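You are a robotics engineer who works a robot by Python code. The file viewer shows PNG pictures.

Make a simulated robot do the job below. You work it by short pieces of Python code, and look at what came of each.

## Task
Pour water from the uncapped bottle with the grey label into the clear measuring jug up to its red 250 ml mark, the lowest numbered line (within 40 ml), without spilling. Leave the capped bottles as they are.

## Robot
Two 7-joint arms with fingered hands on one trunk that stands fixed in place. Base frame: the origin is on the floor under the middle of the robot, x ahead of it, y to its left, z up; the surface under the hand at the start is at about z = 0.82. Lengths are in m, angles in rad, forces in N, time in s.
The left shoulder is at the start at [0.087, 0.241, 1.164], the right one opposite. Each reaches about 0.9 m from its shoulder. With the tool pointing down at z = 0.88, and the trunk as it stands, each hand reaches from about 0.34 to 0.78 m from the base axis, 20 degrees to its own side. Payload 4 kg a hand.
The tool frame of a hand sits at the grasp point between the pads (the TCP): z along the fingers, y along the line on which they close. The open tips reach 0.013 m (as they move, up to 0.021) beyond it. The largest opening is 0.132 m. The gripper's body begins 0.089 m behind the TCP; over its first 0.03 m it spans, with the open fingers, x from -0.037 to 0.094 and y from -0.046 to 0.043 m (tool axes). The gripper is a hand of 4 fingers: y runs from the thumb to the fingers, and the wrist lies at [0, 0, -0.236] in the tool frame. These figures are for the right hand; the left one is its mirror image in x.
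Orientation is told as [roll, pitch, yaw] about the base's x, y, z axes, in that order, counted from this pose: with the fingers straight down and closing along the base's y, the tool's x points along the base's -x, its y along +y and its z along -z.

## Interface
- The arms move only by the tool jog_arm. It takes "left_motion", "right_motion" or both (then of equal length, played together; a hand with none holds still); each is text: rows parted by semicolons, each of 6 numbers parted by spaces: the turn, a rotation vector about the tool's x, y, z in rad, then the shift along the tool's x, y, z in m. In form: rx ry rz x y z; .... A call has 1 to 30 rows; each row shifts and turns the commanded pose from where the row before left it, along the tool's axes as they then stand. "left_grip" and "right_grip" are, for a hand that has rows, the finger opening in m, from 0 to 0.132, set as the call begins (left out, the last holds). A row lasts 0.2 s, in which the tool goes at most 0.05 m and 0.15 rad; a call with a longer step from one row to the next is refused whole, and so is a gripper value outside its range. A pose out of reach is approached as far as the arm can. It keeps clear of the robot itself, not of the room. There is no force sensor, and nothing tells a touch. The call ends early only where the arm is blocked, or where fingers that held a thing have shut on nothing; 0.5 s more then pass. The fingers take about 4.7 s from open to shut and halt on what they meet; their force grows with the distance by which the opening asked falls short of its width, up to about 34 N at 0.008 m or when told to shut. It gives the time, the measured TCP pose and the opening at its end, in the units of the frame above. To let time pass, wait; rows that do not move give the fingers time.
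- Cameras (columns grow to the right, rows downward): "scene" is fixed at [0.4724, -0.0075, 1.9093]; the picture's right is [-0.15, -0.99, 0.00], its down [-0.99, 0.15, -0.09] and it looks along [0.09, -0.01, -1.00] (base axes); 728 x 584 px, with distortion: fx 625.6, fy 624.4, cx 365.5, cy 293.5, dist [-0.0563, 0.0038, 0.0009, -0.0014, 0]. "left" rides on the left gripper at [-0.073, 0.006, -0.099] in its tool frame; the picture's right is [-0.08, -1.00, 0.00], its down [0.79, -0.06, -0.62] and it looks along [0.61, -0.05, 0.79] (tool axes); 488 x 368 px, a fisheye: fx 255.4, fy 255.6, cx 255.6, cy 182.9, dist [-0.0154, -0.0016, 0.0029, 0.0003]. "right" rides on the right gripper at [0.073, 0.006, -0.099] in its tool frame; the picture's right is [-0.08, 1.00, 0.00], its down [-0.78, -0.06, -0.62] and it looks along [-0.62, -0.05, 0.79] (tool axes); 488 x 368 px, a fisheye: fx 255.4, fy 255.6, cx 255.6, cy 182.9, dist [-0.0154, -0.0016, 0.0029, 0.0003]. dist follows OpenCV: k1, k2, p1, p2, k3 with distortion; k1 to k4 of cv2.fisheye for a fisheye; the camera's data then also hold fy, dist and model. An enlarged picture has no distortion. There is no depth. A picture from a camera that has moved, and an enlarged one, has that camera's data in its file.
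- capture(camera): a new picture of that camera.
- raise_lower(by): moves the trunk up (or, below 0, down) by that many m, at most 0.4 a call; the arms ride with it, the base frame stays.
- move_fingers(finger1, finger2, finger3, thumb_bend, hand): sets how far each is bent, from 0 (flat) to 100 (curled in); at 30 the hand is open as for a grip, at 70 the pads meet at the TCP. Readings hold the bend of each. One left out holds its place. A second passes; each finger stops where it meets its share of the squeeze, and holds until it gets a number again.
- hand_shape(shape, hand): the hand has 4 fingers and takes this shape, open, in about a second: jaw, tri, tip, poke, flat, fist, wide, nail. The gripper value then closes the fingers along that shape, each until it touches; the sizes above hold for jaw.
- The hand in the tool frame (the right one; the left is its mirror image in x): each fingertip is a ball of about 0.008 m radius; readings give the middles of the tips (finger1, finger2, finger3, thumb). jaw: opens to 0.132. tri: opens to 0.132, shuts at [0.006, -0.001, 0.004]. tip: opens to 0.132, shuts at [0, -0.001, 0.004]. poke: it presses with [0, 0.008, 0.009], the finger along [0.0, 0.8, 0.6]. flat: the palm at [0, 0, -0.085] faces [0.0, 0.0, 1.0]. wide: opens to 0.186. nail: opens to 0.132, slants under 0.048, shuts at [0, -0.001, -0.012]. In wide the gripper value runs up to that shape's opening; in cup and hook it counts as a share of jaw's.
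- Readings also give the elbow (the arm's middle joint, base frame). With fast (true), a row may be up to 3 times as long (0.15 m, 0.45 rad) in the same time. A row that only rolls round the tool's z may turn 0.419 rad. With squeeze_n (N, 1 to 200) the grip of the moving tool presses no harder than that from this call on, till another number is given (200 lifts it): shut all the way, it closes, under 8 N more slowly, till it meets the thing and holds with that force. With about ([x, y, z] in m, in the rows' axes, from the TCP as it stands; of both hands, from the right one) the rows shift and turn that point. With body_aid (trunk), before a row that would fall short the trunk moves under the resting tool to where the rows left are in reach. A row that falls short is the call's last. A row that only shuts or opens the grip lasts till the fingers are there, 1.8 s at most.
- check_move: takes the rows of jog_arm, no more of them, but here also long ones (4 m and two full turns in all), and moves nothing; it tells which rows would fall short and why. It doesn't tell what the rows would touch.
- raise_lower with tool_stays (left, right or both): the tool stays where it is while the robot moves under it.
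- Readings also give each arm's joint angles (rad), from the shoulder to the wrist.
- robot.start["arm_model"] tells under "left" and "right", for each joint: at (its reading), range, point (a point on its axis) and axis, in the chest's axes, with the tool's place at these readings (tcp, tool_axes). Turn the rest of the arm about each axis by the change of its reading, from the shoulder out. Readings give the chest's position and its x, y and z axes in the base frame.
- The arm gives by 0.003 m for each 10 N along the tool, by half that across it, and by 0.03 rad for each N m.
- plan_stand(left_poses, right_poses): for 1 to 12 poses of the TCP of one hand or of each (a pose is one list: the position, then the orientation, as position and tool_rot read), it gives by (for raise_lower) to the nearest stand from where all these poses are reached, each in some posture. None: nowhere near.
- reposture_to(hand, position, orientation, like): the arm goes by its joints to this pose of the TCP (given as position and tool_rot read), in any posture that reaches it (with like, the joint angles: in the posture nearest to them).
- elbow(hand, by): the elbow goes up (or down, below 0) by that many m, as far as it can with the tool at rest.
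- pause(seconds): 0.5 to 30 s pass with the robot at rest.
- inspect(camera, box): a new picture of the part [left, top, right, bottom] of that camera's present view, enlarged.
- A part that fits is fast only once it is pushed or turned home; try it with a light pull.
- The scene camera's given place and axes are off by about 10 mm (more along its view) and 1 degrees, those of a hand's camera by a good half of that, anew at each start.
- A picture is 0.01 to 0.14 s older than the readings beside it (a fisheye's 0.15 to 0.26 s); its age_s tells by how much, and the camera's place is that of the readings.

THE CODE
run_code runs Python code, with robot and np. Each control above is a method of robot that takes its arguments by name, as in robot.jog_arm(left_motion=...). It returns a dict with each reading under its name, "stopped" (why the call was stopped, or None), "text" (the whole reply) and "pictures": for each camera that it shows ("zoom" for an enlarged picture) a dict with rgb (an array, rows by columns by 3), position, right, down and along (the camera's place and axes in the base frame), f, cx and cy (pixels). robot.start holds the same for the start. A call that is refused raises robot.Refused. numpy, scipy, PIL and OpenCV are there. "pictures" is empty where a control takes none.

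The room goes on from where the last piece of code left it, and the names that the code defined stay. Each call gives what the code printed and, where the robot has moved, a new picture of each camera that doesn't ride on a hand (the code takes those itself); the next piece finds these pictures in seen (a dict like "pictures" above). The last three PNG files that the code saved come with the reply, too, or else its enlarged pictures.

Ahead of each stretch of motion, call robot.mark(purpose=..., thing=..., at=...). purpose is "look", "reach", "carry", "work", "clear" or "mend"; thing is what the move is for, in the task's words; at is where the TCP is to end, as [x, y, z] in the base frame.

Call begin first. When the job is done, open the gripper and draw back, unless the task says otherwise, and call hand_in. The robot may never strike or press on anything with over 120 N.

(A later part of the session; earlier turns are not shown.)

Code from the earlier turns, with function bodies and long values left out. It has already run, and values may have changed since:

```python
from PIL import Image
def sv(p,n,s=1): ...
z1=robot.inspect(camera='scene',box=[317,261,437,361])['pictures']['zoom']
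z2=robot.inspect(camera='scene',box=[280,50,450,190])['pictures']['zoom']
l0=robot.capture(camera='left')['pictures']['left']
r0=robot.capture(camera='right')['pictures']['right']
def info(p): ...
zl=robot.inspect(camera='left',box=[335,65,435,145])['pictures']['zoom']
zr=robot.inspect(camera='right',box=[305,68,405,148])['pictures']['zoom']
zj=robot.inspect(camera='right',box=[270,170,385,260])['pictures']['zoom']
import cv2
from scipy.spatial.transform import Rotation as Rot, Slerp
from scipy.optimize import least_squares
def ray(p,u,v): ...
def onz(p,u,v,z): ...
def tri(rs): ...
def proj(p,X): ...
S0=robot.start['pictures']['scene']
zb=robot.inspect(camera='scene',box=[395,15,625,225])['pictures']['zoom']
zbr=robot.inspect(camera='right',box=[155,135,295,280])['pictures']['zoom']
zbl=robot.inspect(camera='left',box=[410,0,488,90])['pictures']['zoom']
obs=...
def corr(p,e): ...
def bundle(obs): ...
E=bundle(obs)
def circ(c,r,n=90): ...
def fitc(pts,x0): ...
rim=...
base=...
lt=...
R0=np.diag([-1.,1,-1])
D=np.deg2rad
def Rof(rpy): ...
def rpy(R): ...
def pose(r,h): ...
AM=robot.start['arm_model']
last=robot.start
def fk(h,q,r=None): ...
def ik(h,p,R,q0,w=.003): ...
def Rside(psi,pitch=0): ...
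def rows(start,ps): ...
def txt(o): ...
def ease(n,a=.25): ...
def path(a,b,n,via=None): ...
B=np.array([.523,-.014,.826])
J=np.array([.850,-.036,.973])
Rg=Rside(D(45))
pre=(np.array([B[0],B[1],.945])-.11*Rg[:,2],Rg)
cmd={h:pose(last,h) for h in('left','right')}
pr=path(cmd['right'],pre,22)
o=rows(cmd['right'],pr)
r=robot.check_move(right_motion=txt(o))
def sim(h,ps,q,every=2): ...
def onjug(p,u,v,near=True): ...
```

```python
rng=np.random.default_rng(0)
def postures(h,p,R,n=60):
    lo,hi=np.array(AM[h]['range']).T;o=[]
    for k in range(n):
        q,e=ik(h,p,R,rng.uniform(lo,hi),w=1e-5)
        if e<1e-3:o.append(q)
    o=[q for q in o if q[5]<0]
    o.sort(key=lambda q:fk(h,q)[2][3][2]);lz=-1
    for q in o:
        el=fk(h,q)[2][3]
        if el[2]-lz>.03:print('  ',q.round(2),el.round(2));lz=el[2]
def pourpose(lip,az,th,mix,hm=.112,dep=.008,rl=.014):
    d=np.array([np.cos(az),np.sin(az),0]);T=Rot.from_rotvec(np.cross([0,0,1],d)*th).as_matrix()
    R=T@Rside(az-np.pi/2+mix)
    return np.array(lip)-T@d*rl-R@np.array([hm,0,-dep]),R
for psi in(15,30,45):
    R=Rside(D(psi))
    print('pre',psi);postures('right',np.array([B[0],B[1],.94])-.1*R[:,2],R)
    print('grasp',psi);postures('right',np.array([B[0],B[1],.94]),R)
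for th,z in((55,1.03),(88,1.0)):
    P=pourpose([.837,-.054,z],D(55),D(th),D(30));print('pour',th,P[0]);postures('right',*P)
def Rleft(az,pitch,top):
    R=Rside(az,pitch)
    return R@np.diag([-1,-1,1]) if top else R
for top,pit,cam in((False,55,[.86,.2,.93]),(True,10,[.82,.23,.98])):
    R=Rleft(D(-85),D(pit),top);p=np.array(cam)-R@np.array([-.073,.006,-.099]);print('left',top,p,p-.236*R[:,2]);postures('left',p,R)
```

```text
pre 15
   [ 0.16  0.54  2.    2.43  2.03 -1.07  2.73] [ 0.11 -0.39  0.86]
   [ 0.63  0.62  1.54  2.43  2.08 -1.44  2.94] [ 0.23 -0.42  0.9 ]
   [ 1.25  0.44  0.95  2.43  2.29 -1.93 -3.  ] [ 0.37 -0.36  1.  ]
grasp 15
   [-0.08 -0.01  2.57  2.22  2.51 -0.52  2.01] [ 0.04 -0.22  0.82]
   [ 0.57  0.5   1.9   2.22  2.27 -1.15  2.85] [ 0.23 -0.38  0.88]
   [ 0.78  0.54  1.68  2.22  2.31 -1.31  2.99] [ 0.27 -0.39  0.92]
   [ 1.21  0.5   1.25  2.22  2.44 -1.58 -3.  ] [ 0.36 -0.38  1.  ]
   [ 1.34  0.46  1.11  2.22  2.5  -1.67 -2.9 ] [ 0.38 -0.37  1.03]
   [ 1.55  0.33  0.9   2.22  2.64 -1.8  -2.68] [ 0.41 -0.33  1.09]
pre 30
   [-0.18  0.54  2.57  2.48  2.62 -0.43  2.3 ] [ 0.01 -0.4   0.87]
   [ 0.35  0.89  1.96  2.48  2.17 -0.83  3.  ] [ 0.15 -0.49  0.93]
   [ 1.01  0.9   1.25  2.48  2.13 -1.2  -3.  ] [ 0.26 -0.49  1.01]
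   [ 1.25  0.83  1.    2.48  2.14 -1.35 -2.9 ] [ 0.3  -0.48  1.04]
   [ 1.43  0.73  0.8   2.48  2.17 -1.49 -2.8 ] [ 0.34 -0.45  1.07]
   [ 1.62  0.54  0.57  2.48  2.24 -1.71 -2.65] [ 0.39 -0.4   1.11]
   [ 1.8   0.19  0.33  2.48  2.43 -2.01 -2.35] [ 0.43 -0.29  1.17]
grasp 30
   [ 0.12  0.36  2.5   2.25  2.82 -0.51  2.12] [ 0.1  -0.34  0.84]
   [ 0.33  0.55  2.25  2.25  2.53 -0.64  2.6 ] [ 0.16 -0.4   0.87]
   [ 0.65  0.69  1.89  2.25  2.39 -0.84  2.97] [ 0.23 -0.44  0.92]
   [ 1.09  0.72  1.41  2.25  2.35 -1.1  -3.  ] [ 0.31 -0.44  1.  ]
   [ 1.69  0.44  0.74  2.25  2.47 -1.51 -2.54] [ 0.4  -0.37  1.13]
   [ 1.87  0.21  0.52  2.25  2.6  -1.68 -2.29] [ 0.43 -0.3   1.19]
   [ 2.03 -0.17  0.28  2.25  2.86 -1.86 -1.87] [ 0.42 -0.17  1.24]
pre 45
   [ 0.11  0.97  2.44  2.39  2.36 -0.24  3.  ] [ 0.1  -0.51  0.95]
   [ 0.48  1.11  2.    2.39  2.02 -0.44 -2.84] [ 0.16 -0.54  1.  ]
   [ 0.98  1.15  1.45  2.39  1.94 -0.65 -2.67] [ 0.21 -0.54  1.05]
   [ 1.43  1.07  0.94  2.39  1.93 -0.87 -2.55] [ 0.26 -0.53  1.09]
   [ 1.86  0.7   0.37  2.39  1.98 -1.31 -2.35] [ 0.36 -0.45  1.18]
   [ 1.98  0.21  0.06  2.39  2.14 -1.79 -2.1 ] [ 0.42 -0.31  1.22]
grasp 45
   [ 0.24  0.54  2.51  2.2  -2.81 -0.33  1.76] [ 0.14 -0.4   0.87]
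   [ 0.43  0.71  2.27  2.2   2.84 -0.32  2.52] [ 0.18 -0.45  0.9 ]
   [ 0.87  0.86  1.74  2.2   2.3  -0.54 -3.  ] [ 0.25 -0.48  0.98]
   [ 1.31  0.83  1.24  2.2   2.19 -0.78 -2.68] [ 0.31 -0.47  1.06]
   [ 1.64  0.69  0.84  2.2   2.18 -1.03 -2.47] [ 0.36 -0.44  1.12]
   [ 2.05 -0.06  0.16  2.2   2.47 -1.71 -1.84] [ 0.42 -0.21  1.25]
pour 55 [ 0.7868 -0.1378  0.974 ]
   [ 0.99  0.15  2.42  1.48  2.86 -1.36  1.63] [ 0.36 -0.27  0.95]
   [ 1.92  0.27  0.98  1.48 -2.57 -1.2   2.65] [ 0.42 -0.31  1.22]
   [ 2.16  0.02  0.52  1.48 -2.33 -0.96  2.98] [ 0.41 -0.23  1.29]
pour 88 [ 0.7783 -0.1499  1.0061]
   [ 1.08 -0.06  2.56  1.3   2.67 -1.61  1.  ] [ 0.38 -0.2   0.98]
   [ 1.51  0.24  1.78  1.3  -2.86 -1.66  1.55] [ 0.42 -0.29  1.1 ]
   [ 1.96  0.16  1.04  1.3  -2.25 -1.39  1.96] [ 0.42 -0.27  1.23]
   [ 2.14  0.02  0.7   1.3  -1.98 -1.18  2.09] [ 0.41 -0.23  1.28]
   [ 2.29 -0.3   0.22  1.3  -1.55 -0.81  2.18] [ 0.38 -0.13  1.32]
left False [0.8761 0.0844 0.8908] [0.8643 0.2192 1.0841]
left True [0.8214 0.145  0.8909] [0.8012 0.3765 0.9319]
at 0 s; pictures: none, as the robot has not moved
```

```python
psi=D(35);Rg=Rside(psi);pre=(np.array([B[0],B[1],.95])-.10*Rg[:,2],Rg)
qpre,e=ik('right',*pre,np.array([1.45,.85,.85,2.45,-1.05,1.25,.4]));print(pre[0],qpre,e)
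q0=np.array(AM['right']['at'])
tips=np.array([[.023,.074,.005],[-.023,.074,.005],[0,-.076,.004],[.094,0,-.1]])
for s in np.linspace(0,1,11):
    P,Q,pts=fk('right',q0+(qpre-q0)*s);T=P+tips@Q.T
    print(round(s,1),P.round(3),'tip dist',np.hypot(*(T[:,:2]-B[:2]).T).round(3),T[:,2].round(2),'elb',pts[3].round(2),'wr',pts[5].round(2))
camL=dict(pos=np.array([-.073,.006,-.099]));Pl,Rl=pose(robot.start,'left')
camT={h:(pose(robot.start,h)[1].T@(c['position']-pose(robot.start,h)[0]),pose(robot.start,h)[1].T@np.stack([c['right'],c['down'],c['along']],1)) for h,c in(('left',l0),('right',r0))}
def camat(h,P,R):
    q=dict(l0);q['position']=P+R@camT[h][0];q['right'],q['down'],q['along']=(R@camT[h][1]).T;return q
mk=np.array([.868,.012,.866]);lipv=np.array([.837,-.054,1.03])
hp=np.array([[x,y,z] for x in(-.04,.04) for y in(-.085,.082) for z in(.013,-.06)]+[[-.1,y,-.1] for y in(-.03,.03)])
ql0=np.array(AM['left']['at'])
def cost(q):
    P,R,pts=fk('left',q);c=camat('left',P,R);v=c['position']-np.array([J[0],J[1],.866]);H=P+hp@R.T
    az=np.degrees(np.arctan2(v[1],v[0]));el=np.degrees(np.arctan2(v[2],np.hypot(v[0],v[1])));u=proj(c,[mk,lipv,[J[0],J[1],.82]])
    return np.r_[(az-85)/10,(el-14)/4,(np.linalg.norm(v)-.28)/.03,np.maximum(0,.865-H[:,2])/.003,np.maximum(0,.13-np.hypot(*(H[:,:2]-J[:2]).T))/.003,np.maximum(0,abs(u[:,0]-260)-65)/5,np.maximum(0,abs(u[:,1]-175)-100)/5,max(0,.6-q[3])/.02,(q-ql0)*.6]
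lo,hi=np.array(AM['left']['range']).T
res=[least_squares(cost,np.clip(ql0+rng.normal(0,.8,7),lo+.15,hi-.15),bounds=(lo+.12,hi-.12)) for k in range(14)]
res.sort(key=lambda s:s.cost)
for s in res[:8]:
    P,R,pts=fk('left',s.x);c=camat('left',P,R);print(round(s.cost,2),s.x.round(2),s.fun[:3].round(1),'tcp',P.round(3),'cam',c['position'].round(3),'z',R[:,2].round(2),'x',R[:,0].round(2),'wr',pts[5].round(2),'el',pts[3].round(2),proj(c,[mk,lipv]).round(0).ravel())
```

```text
[ 0.4411 -0.0714  0.95  ] [ 1.4499  0.8743  0.8392  2.4895 -1.014   1.2658  0.3745] 4.145573087397279e-06
0.0 [ 0.421 -0.185  1.273] tip dist [0.158 0.125 0.267 0.26 ] [1.27 1.27 1.27 1.37] elb [ 0.2  -0.4   1.45] wr [ 0.42 -0.18  1.51]
0.1 [ 0.468 -0.146  1.203] tip dist [0.091 0.066 0.215 0.206] [1.21 1.21 1.19 1.3 ] elb [ 0.24 -0.41  1.42] wr [ 0.46 -0.19  1.44]
0.2 [ 0.498 -0.107  1.137] tip dist [0.038 0.031 0.166 0.163] [1.16 1.16 1.11 1.23] elb [ 0.27 -0.42  1.39] wr [ 0.49 -0.19  1.36]
0.3 [ 0.513 -0.07   1.079] tip dist [0.016 0.036 0.119 0.132] [1.11 1.11 1.04 1.17] elb [ 0.3  -0.43  1.35] wr [ 0.49 -0.19  1.28]
0.4 [ 0.515 -0.036  1.032] tip dist [0.038 0.05  0.079 0.114] [1.08 1.07 0.98 1.13] elb [ 0.32 -0.44  1.32] wr [ 0.49 -0.19  1.21]
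0.5 [ 0.509 -0.009  0.997] tip dist [0.051 0.055 0.062 0.111] [1.06 1.04 0.94 1.09] elb [ 0.34 -0.45  1.28] wr [ 0.47 -0.19  1.14]
0.6 [0.497 0.007 0.975] tip dist [0.049 0.049 0.079 0.116] [1.04 1.01 0.92 1.07] elb [ 0.34 -0.46  1.24] wr [ 0.44 -0.2   1.08]
0.7 [0.484 0.011 0.963] tip dist [0.031 0.033 0.104 0.127] [1.02 0.99 0.91 1.06] elb [ 0.35 -0.47  1.19] wr [ 0.4  -0.2   1.03]
0.8 [ 0.47  -0.001  0.957] tip dist [0.005 0.026 0.12  0.141] [1.01 0.97 0.92 1.05] elb [ 0.34 -0.47  1.15] wr [ 0.35 -0.2   0.99]
0.9 [ 0.457 -0.028  0.954] tip dist [0.055 0.063 0.125 0.164] [0.99 0.95 0.94 1.05] elb [ 0.33 -0.48  1.12] wr [ 0.3  -0.2   0.96]
1.0 [ 0.441 -0.071  0.95 ] tip dist [0.12  0.12  0.122 0.2  ] [0.97 0.93 0.95 1.04] elb [ 0.31 -0.49  1.08] wr [ 0.25 -0.21  0.95]
1.44 [ 1.81  0.21  0.33  0.6   0.95 -0.96  2.02] [1.2 0.2 0.5] tcp [0.821 0.124 0.95 ] cam [0.814 0.247 0.942] z [ 0.42 -0.8  -0.42] x [-0.53 -0.6   0.61] wr [0.72 0.31 1.05] el [0.43 0.3  1.17] [230.  78. 295. 219.]
1.44 [ 1.81  0.21  0.33  0.6   0.95 -0.96  2.02] [1.2 0.2 0.5] tcp [0.821 0.124 0.95 ] cam [0.814 0.247 0.942] z [ 0.42 -0.8  -0.42] x [-0.53 -0.6   0.61] wr [0.72 0.31 1.05] el [0.43 0.3  1.17] [230.  78. 295. 219.]
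1.44 [ 1.81  0.21  0.33  0.6   0.95 -0.96  2.02] [1.2 0.2 0.5] tcp [0.821 0.124 0.95 ] cam [0.814 0.247 0.942] z [ 0.42 -0.8  -0.42] x [-0.53 -0.6   0.61] wr [0.72 0.31 1.05] el [0.43 0.3  1.17] [230.  78. 295. 219.]
1.44 [ 1.81  0.21  0.33  0.6   0.95 -0.96  2.02] [1.2 0.2 0.5] tcp [0.821 0.124 0.95 ] cam [0.814 0.247 0.942] z [ 0.42 -0.8  -0.42] x [-0.53 -0.6   0.61] wr [0.72 0.31 1.05] el [0.43 0.3  1.17] [230.  78. 295. 219.]
1.44 [ 1.81  0.21  0.33  0.6   0.95 -0.96  2.02] [1.2 0.2 0.5] tcp [0.821 0.124 0.95 ] cam [0.814 0.247 0.942] z [ 0.42 -0.8  -0.42] x [-0.53 -0.6   0.61] wr [0.72 0.31 1.05] el [0.43 0.3  1.17] [230.  78. 295. 219.]
1.44 [ 1.81  0.21  0.33  0.6   0.95 -0.96  2.02] [1.2 0.2 0.5] tcp [0.821 0.124 0.95 ] cam [0.814 0.247 0.942] z [ 0.42 -0.8  -0.42] x [-0.53 -0.6   0.61] wr [0.72 0.31 1.05] el [0.43 0.3  1.17] [230.  78. 295. 219.]
1.44 [ 1.81  0.21  0.33  0.6   0.95 -0.96  2.02] [1.2 0.2 0.5] tcp [0.821 0.124 0.95 ] cam [0.814 0.247 0.942] z [ 0.42 -0.8  -0.42] x [-0.53 -0.6   0.61] wr [0.72 0.31 1.05] el [0.43 0.3  1.17] [230.  78. 295. 219.]
1.44 [ 1.81  0.21  0.33  0.6   0.95 -0.96  2.02] [1.2 0.2 0.5] tcp [0.821 0.124 0.95 ] cam [0.814 0.247 0.942] z [ 0.42 -0.8  -0.42] x [-0.53 -0.6   0.61] wr [0.72 0.31 1.05] el [0.43 0.3  1.17] [230.  78. 295. 219.]
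at 0 s; pictures: none, as the robot has not moved
```

```python
def lin(a,b,n):
    sl=Slerp([0,1],Rot.from_matrix([a[1],b[1]]));return [(a[0]+(b[0]-a[0])*s,sl(s).as_matrix()) for s in np.arange(1,n+1)/n]
for psd in (30,40,50):
    Rg=Rside(D(psd));pre=(np.array([B[0],B[1],.95])-.10*Rg[:,2],Rg);g=(np.array([B[0],B[1],.938])+.008*Rg[:,2],Rg)
    ps=lin(cmd['right'],pre,20)+[g]
    o=rows(cmd['right'],ps)
    print('== heading',psd)
    for sg in(1,-1):
        print(sg,robot.check_move(right_motion=txt(np.vstack([o,[[0,0,.35*sg,0,0,0]]*9])))['text'][:330])
    ps+=[(g[0]+[0,0,.05],Rg),pourpose([.837,-.054,1.03],D(55),D(55),D(30)),pourpose([.837,-.054,1.0],D(55),D(92),D(30))]
    print('pour',robot.check_move(right_motion=txt(rows(cmd['right'],ps)))['text'])
```

```text
== heading 30
1 right hand would fall short: row 13, 14, 15, 16, 17, 18, 19, 20, 21 (row 13: joint 4 at its end (1 is at the shoulder); short by 0.008 m and 0.07 rad; another posture of the arm reaches the last pose; with body_aid the robot looks for a place from which the rows are in reach)
right fingertips at the last pose, as now bent (base 
-1 right hand would fall short: row 13, 14, 15, 16, 17, 18, 19, 20, 21 (row 13: joint 4 at its end (1 is at the shoulder); short by 0.008 m and 0.07 rad; another posture of the arm reaches the last pose; with body_aid the robot looks for a place from which the rows are in reach)
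right fingertips at the last pose, as now bent (base 
pour right hand would fall short: row 13, 14, 15, 16, 17, 18, 19, 20, 21 (row 13: joint 4 at its end (1 is at the shoulder); short by 0.008 m and 0.07 rad; the last pose is in reach with the trunk moved by -0.1 m; with body_aid the robot looks for a place from which the rows are in reach)
right fingertips at the last pose, as now bent (base frame): [[0.827, -0.153, 1.075], [0.814, -0.172, 1.076], [0.8, -0.19, 1.077], [0.749, -0.132, 0.948]]
== heading 40
1 every row is in reach
right fingertips at the last pose, as now bent (base frame): [[0.485, 0.05, 0.916], [0.485, 0.05, 0.939], [0.485, 0.05, 0.962], [0.58, -0.065, 0.938]]
-1 every row is in reach
right fingertips at the last pose, as now bent (base frame): [[0.485, 0.05, 0.915], [0.485, 0.05, 0.938], [0.485, 0.05, 0.961], [0.58, -0.065, 0.939]]
pour every row is in reach
right fingertips at the last pose, as now bent (base frame): [[0.827, -0.152, 1.076], [0.814, -0.171, 1.077], [0.801, -0.19, 1.077], [0.75, -0.132, 0.948]]
== heading 50
1 every row is in reach
right fingertips at the last pose, as now bent (base frame): [[0.474, 0.042, 0.915], [0.474, 0.042, 0.938], [0.475, 0.042, 0.961], [0.588, -0.054, 0.937]]
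-1 every row is in reach
right fingertips at the last pose, as now bent (base frame): [[0.475, 0.042, 0.914], [0.474, 0.042, 0.937], [0.474, 0.042, 0.96], [0.588, -0.054, 0.939]]
pour every row is in reach
right fingertips at the last pose, as now bent (base frame): [[0.827, -0.153, 1.075], [0.814, -0.172, 1.076], [0.801, -0.191, 1.076], [0.749, -0.133, 0.947]]
at 0 s; pictures: scene
```

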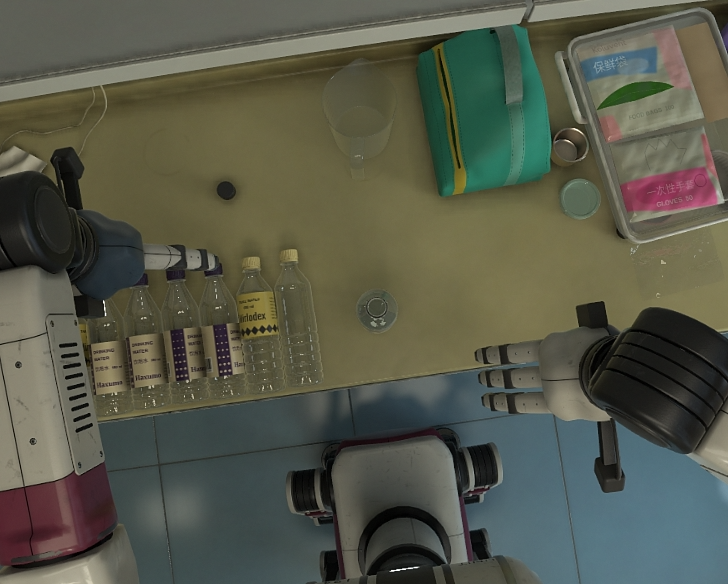

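```python
def go(h,ps,grip=None,check=True,**k):
    global last
    o=rows(cmd[h],ps)
    assert np.linalg.norm(o[:,:3],axis=1).max()<.15 and np.linalg.norm(o[:,3:],axis=1).max()<.05
    a={h+'_motion':txt(o)}
    if check:
        t=robot.check_move(**a)['text'];assert t.startswith('every row'),t
    if grip is not None:a[h+'_grip']=grip
    r=robot.jog_arm(**a,**k);last={**last,**r};cmd[h]=ps[-1]
    P,R=pose(r,h)
    print('t',r['time_s'],'stopped',r['stopped'],'pos',P,'err',P-cmd[h][0],Rot.from_matrix(R@cmd[h][1].T).as_rotvec(),'open',r.get(h+'_opening'),'q',r.get(h+'_joint angles'),'elbow',r.get(h+'_elbow'))
    return r
Pv,Rv,_=fk('left',res[0].x);Pv=Pv+np.array([-.008,0,0])
robot.mark(purpose='look',thing='red 250 ml mark of the measuring jug',at=Pv.round(3).tolist())
r=go('left',path(cmd['left'],(Pv,Rv),22,via=[[.62,.19,1.02]]))
print(r['text'])
l1=robot.capture(camera='left')['pictures']['left'];sv(l1,'z1.png',2)
u=proj(l1,[J[0],J[1],.9])[0];print(u)
zl1=robot.inspect(camera='left',box=[int(u[0]-100),max(0,int(u[1]-100)),int(u[0]+100),int(u[1]+100)])['pictures']['zoom'];sv(zl1,'z2.png',2)
```

```text
t 5.0 stopped None pos [0.8126 0.125  0.9497] err [-0.0001  0.0011 -0.0001] [-0.0001  0.0036 -0.0049] open 0.1319 q [1.855, 0.216, 0.281, 0.698, 1.023, -0.949, 1.955] elbow [0.4234, 0.3101, 1.1824]
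time_s: 5.0
left_position: [0.8126, 0.125, 0.9497]
left_tool_rot: [-1.009, 0.655, 0.845]
left_opening: 0.1319
left_shape: jaw
left_bend: [30.0, 30.0, 30.0, 30.0]
left_fingertips: [[-0.0236, 0.0735, 0.0053], [0.0002, 0.0742, 0.0052], [0.0229, 0.0732, 0.0043], [0.0001, -0.0761, 0.0038]]
left_joint angles: [1.855, 0.216, 0.281, 0.698, 1.023, -0.949, 1.955]
left_elbow: [0.4234, 0.3101, 1.1824]
right_position: [0.4213, -0.1855, 1.2721]
right_tool_rot: [0.003, -0.003, -0.002]
right_opening: 0.1319
right_shape: jaw
right_bend: [30.0, 30.0, 30.0, 30.0]
right_fingertips: [[0.0224, 0.0735, 0.0051], [-0.0002, 0.0742, 0.0048], [-0.0232, 0.0743, 0.0047], [0.0002, -0.0755, 0.0035]]
right_joint angles: [2.96, 0.567, 0.934, 1.689, -0.599, -1.695, -0.733]
right_elbow: [0.1985, -0.4031, 1.4468]
left joints allow a turn about the tool's z of: [5.236, -1.047]
trunk travel left (down, up): [-0.178, 0.174]
chest position: [0.0666, 0.0008, 1.167]
chest axes: [[0.9899, 0.0, -0.1415], [0.0, 1.0, 0.0], [0.1415, 0.0, 0.9899]]
[243.5272 120.1211]
at 5 s; pictures: scene, z1.png, z2.png
```

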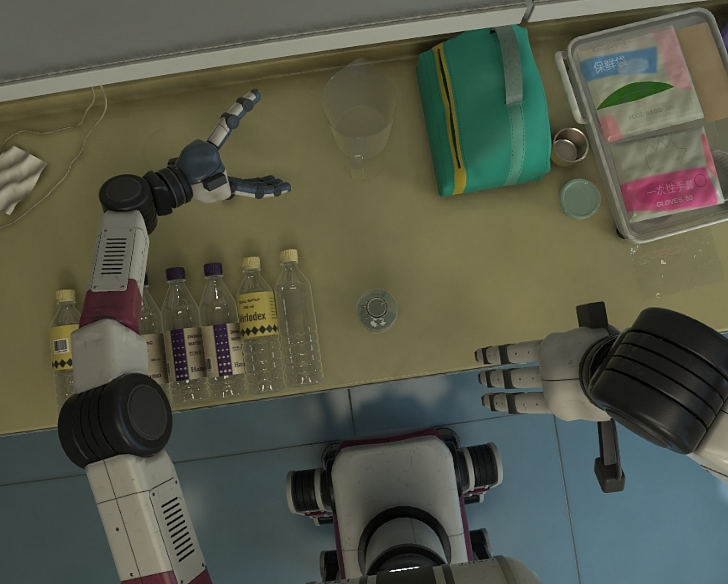

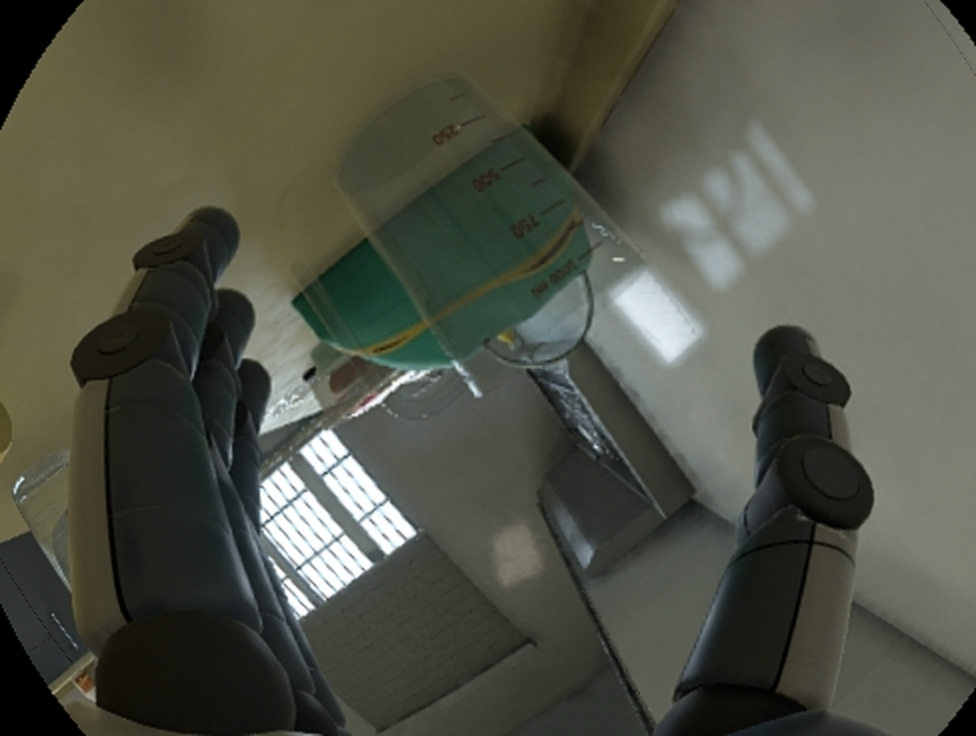

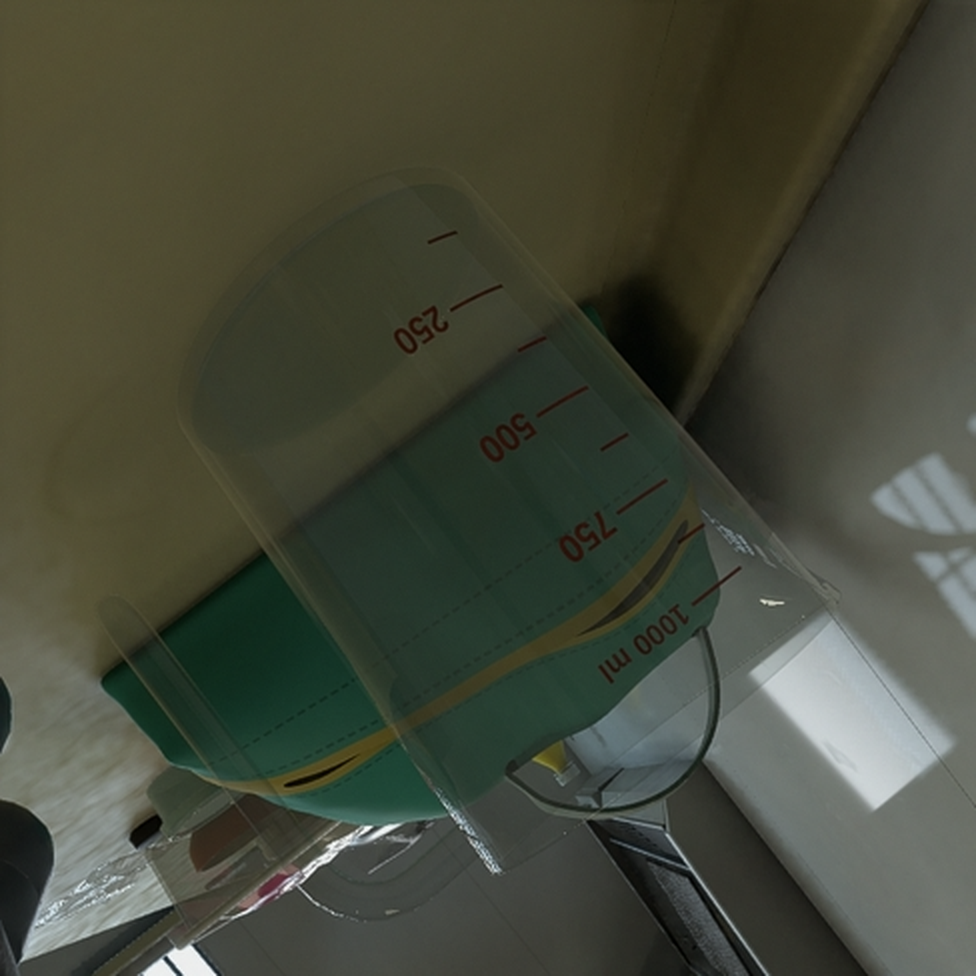

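```python
Rg=Rside(D(45));pre=(np.array([B[0],B[1],.945])-.10*Rg[:,2],Rg)
g=(np.array([B[0],B[1],.938])+.008*Rg[:,2],Rg)
robot.mark(purpose='reach',thing='uncapped bottle with the grey label',at=g[0].round(3).tolist())
pr=path(cmd['right'],pre,25,via=[[.415,-.15,.99]])
print(min(np.hypot(*((P+tips@Q.T)[:,:2]-B[:2]).T).min() for P,Q in pr))
r=go('right',pr)
r1=robot.capture(camera='right')['pictures']['right'];sv(r1,'z1.png',2)
def upright(p,target,W,H,scale,gam=1):
    # level virtual camera; scale px per m at the target's distance
    o=np.array(p['position']);v=np.array(target)-o;h=np.array([v[0],v[1],0]);h/=np.linalg.norm(h);rt=np.array([h[1],-h[0],0])
    uu,vv=np.meshgrid(np.arange(W)-W/2,np.arange(H)-H/2)
    X=np.array(target)+(uu[...,None]*rt-vv[...,None]*np.array([0,0,1.]))/scale
    m=proj(p,X.reshape(-1,3)).reshape(H,W,2).astype(np.float32)
    im=cv2.remap(p['rgb'],m[...,0],m[...,1],cv2.INTER_CUBIC)
    im=(255*(im/255.)**gam).astype(np.uint8)
    d=v@h
    return dict(rgb=im,position=o,right=rt,down=np.array([0,0,-1.]),along=h,f=scale*d,cx=W/2,cy=H/2+v[2]*scale)
zr1=robot.inspect(camera='right',box=[120,0,400,300])['pictures']['zoom'];sv(zr1,'z2.png',2)
U1=upright(corr(zl1,E['l']),[J[0],J[1],.9],1000,900,4000,.7);sv(U1,'z3.png')
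```

```text
0.10254291596616268
t 10.7 stopped None pos [ 0.4519 -0.0858  0.9459] err [-0.0004 -0.0011  0.0009] [-0.0056 -0.0014 -0.0008] open 0.1319 q [0.026, 0.909, 2.566, 2.409, -0.361, 0.197, -0.585] elbow [0.0863, -0.5024, 0.9361]
at 11 s; pictures: scene, z1.png, z2.png, z3.png
```

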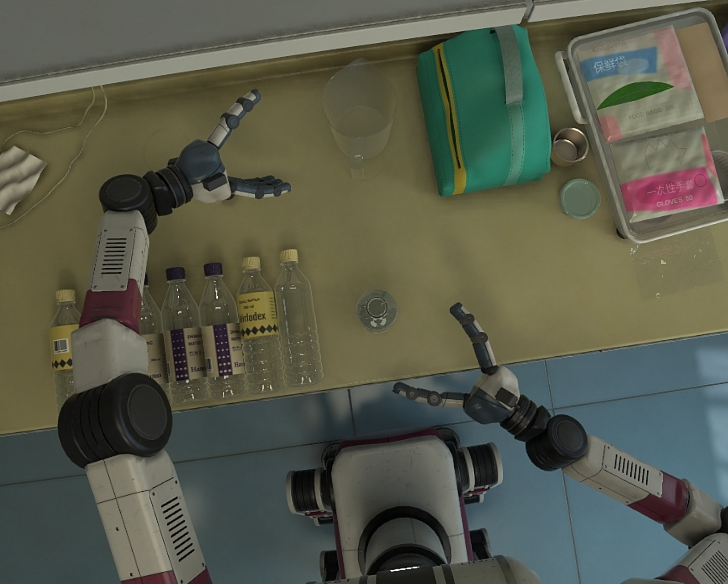

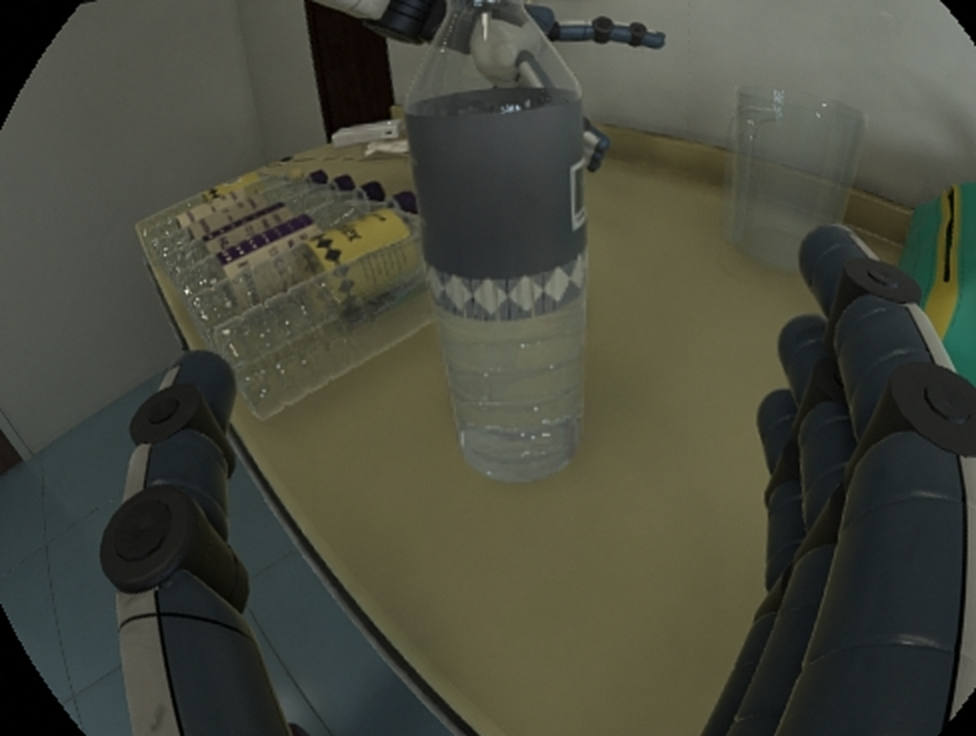

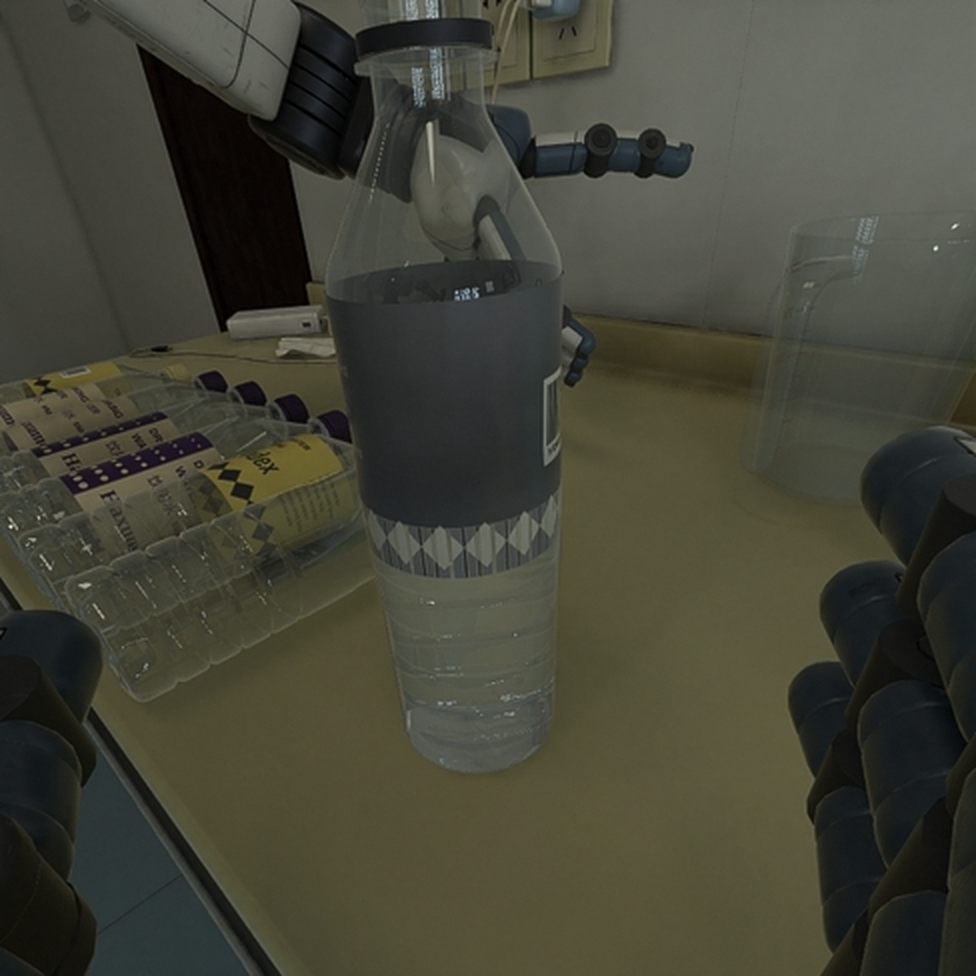

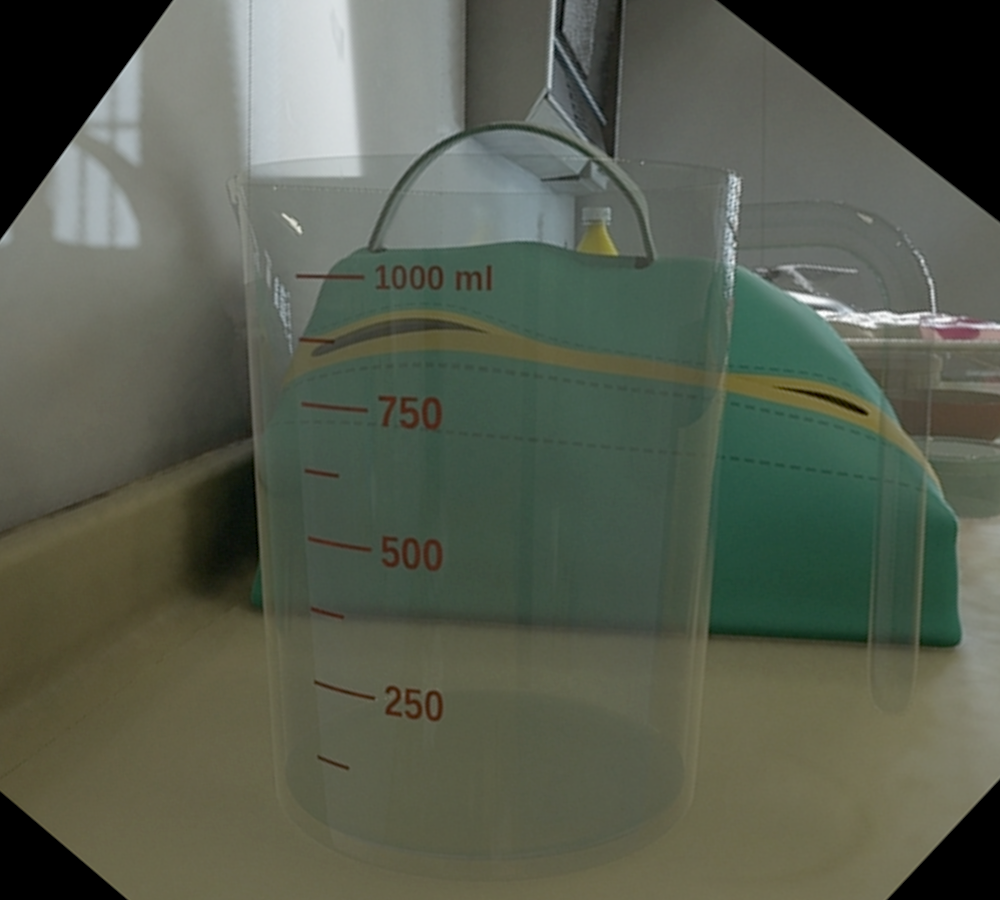

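```python
zr2=robot.inspect(camera='right',box=[190,0,310,90])['pictures']['zoom']
U=upright(corr(zr1,E['r']),[B[0],B[1],.93],500,1100,4000,.7)
U2=upright(corr(zr2,E['r']),[B[0],B[1],1.01],900,800,10000,.6)
def grid(U,target,scale,step=.01):
    im=U['rgb'].copy();H,W=im.shape[:2]
    for z in np.arange(.80,1.2,step):
        v=int(round(H/2-(z-target)*scale))
        if 0<=v<H: cv2.line(im,(0,v),(25,v),(255,255,0),1);cv2.putText(im,'%.2f'%z,(28,v+4),0,.4,(255,255,0),1)
    cv2.line(im,(W//2,0),(W//2,H),(255,0,0),1)
    return dict(rgb=im)
sv(grid(U,.93,4000),'z1.png');sv(grid(U2,1.01,10000),'z2.png')
zj2=robot.inspect(camera='right',box=[345,30,450,145])['pictures']['zoom']
U3=upright(corr(zj2,E['r']),[J[0],J[1],.9],800,800,4000,.8);sv(grid(U3,.9,4000),'z3.png');print(U['position'],U1['position'])
```

```text
[ 0.39   -0.156   1.0153] [0.8036 0.2481 0.9451]
at 11 s; pictures: z1.png, z2.png, z3.png
```

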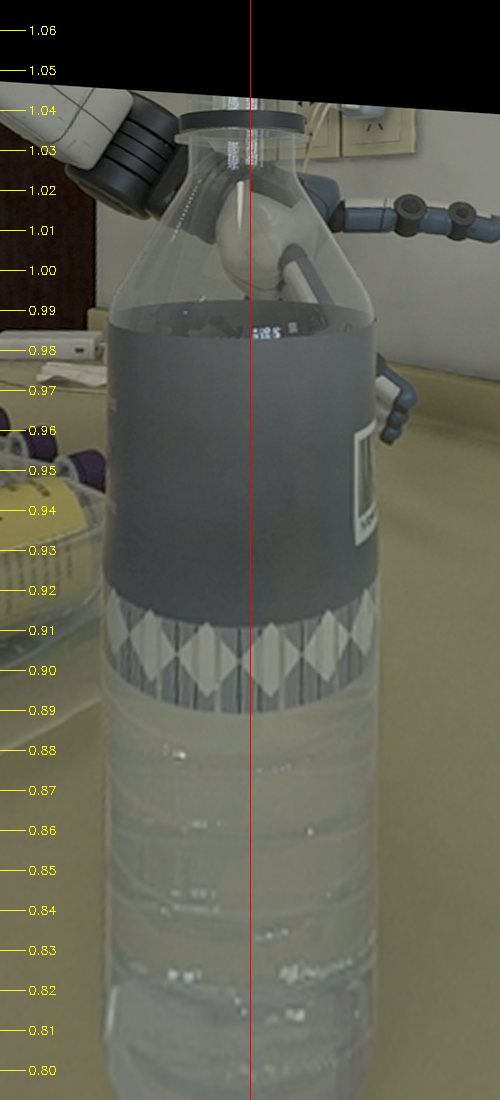

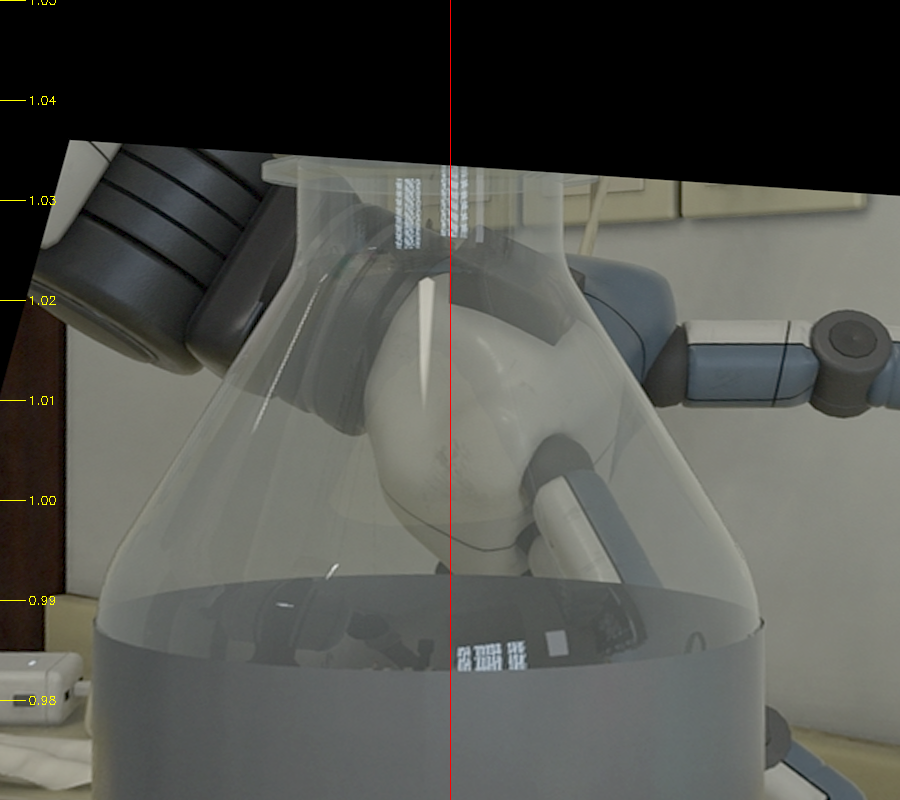

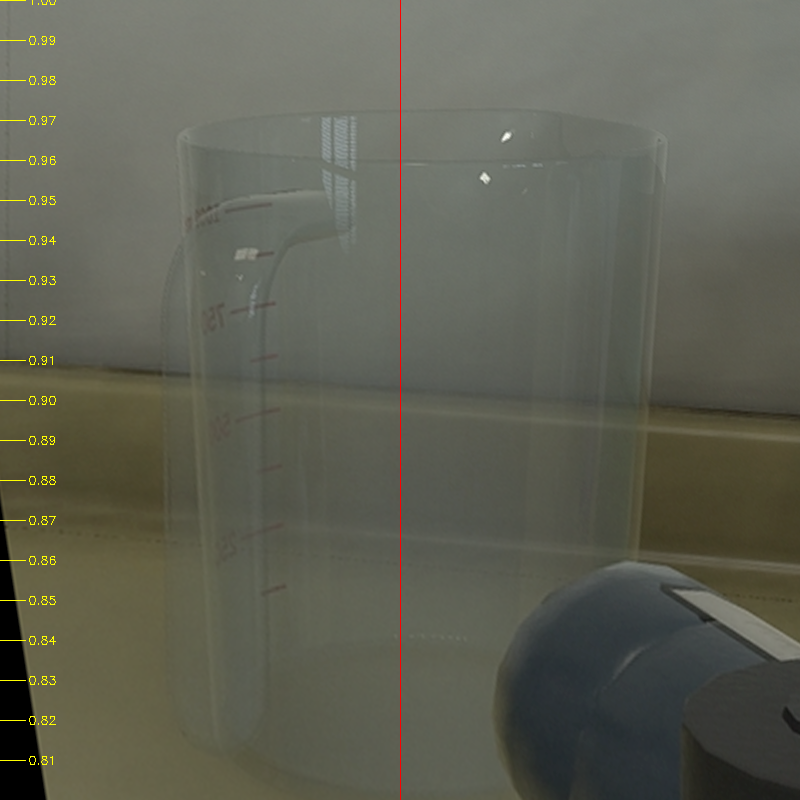

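```python
def over(p,X,s=2,col=(255,0,0),rad=3,im=None):
    if im is None: im=cv2.resize(p['rgb'],None,fx=s,fy=s,interpolation=cv2.INTER_CUBIC)
    for u,v in proj(p,X): 
        if abs(u)<5000 and abs(v)<5000: cv2.circle(im,(int(round((u+.5)*s-.5)),int(round((v+.5)*s-.5))),rad,col,-1)
    return im
def tipsW(h,r=None):
    r=r or last;P,R=pose(r,h);return P+np.vstack([r[h+'_fingertips'],[[0,0,-.236]]])@R.T
zs1=robot.inspect(camera='scene',box=[345,275,605,485])['pictures']['zoom']
Image.fromarray(over(corr(zs1,E['s']),tipsW('right'))).save('z1.png')
zs2=robot.inspect(camera='scene',box=[90,60,330,240])['pictures']['zoom']
Image.fromarray(over(corr(zs2,E['s']),tipsW('left'))).save('z2.png')
print(proj(corr(zs1,E['s']),tipsW('right'))*2,proj(corr(zs2,E['s']),tipsW('left'))*2)
a=over(corr(r1,E['r']),tipsW('right')[:4]);a=over(r1,tipsW('right')[:4],col=(0,255,0),im=a)
b=over(corr(l1,E['l']),tipsW('left')[:4]);b=over(l1,tipsW('left')[:4],col=(0,255,0),im=b)
Image.fromarray(np.hstack([b,a])).save('z3.png')
```

```text
[[ 616.2475  182.0843]
 [ 608.6115  185.1461]
 [ 599.3938  189.3859]
 [ 301.9288  612.4704]
 [1151.7258  908.4867]] [[1093.7173  776.7237]
 [1141.3599  801.485 ]
 [1184.4036  821.6916]
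 [ 998.1047  283.9272]
 [ 258.0007  949.4718]]
at 11 s; pictures: z1.png, z2.png, z3.png
```

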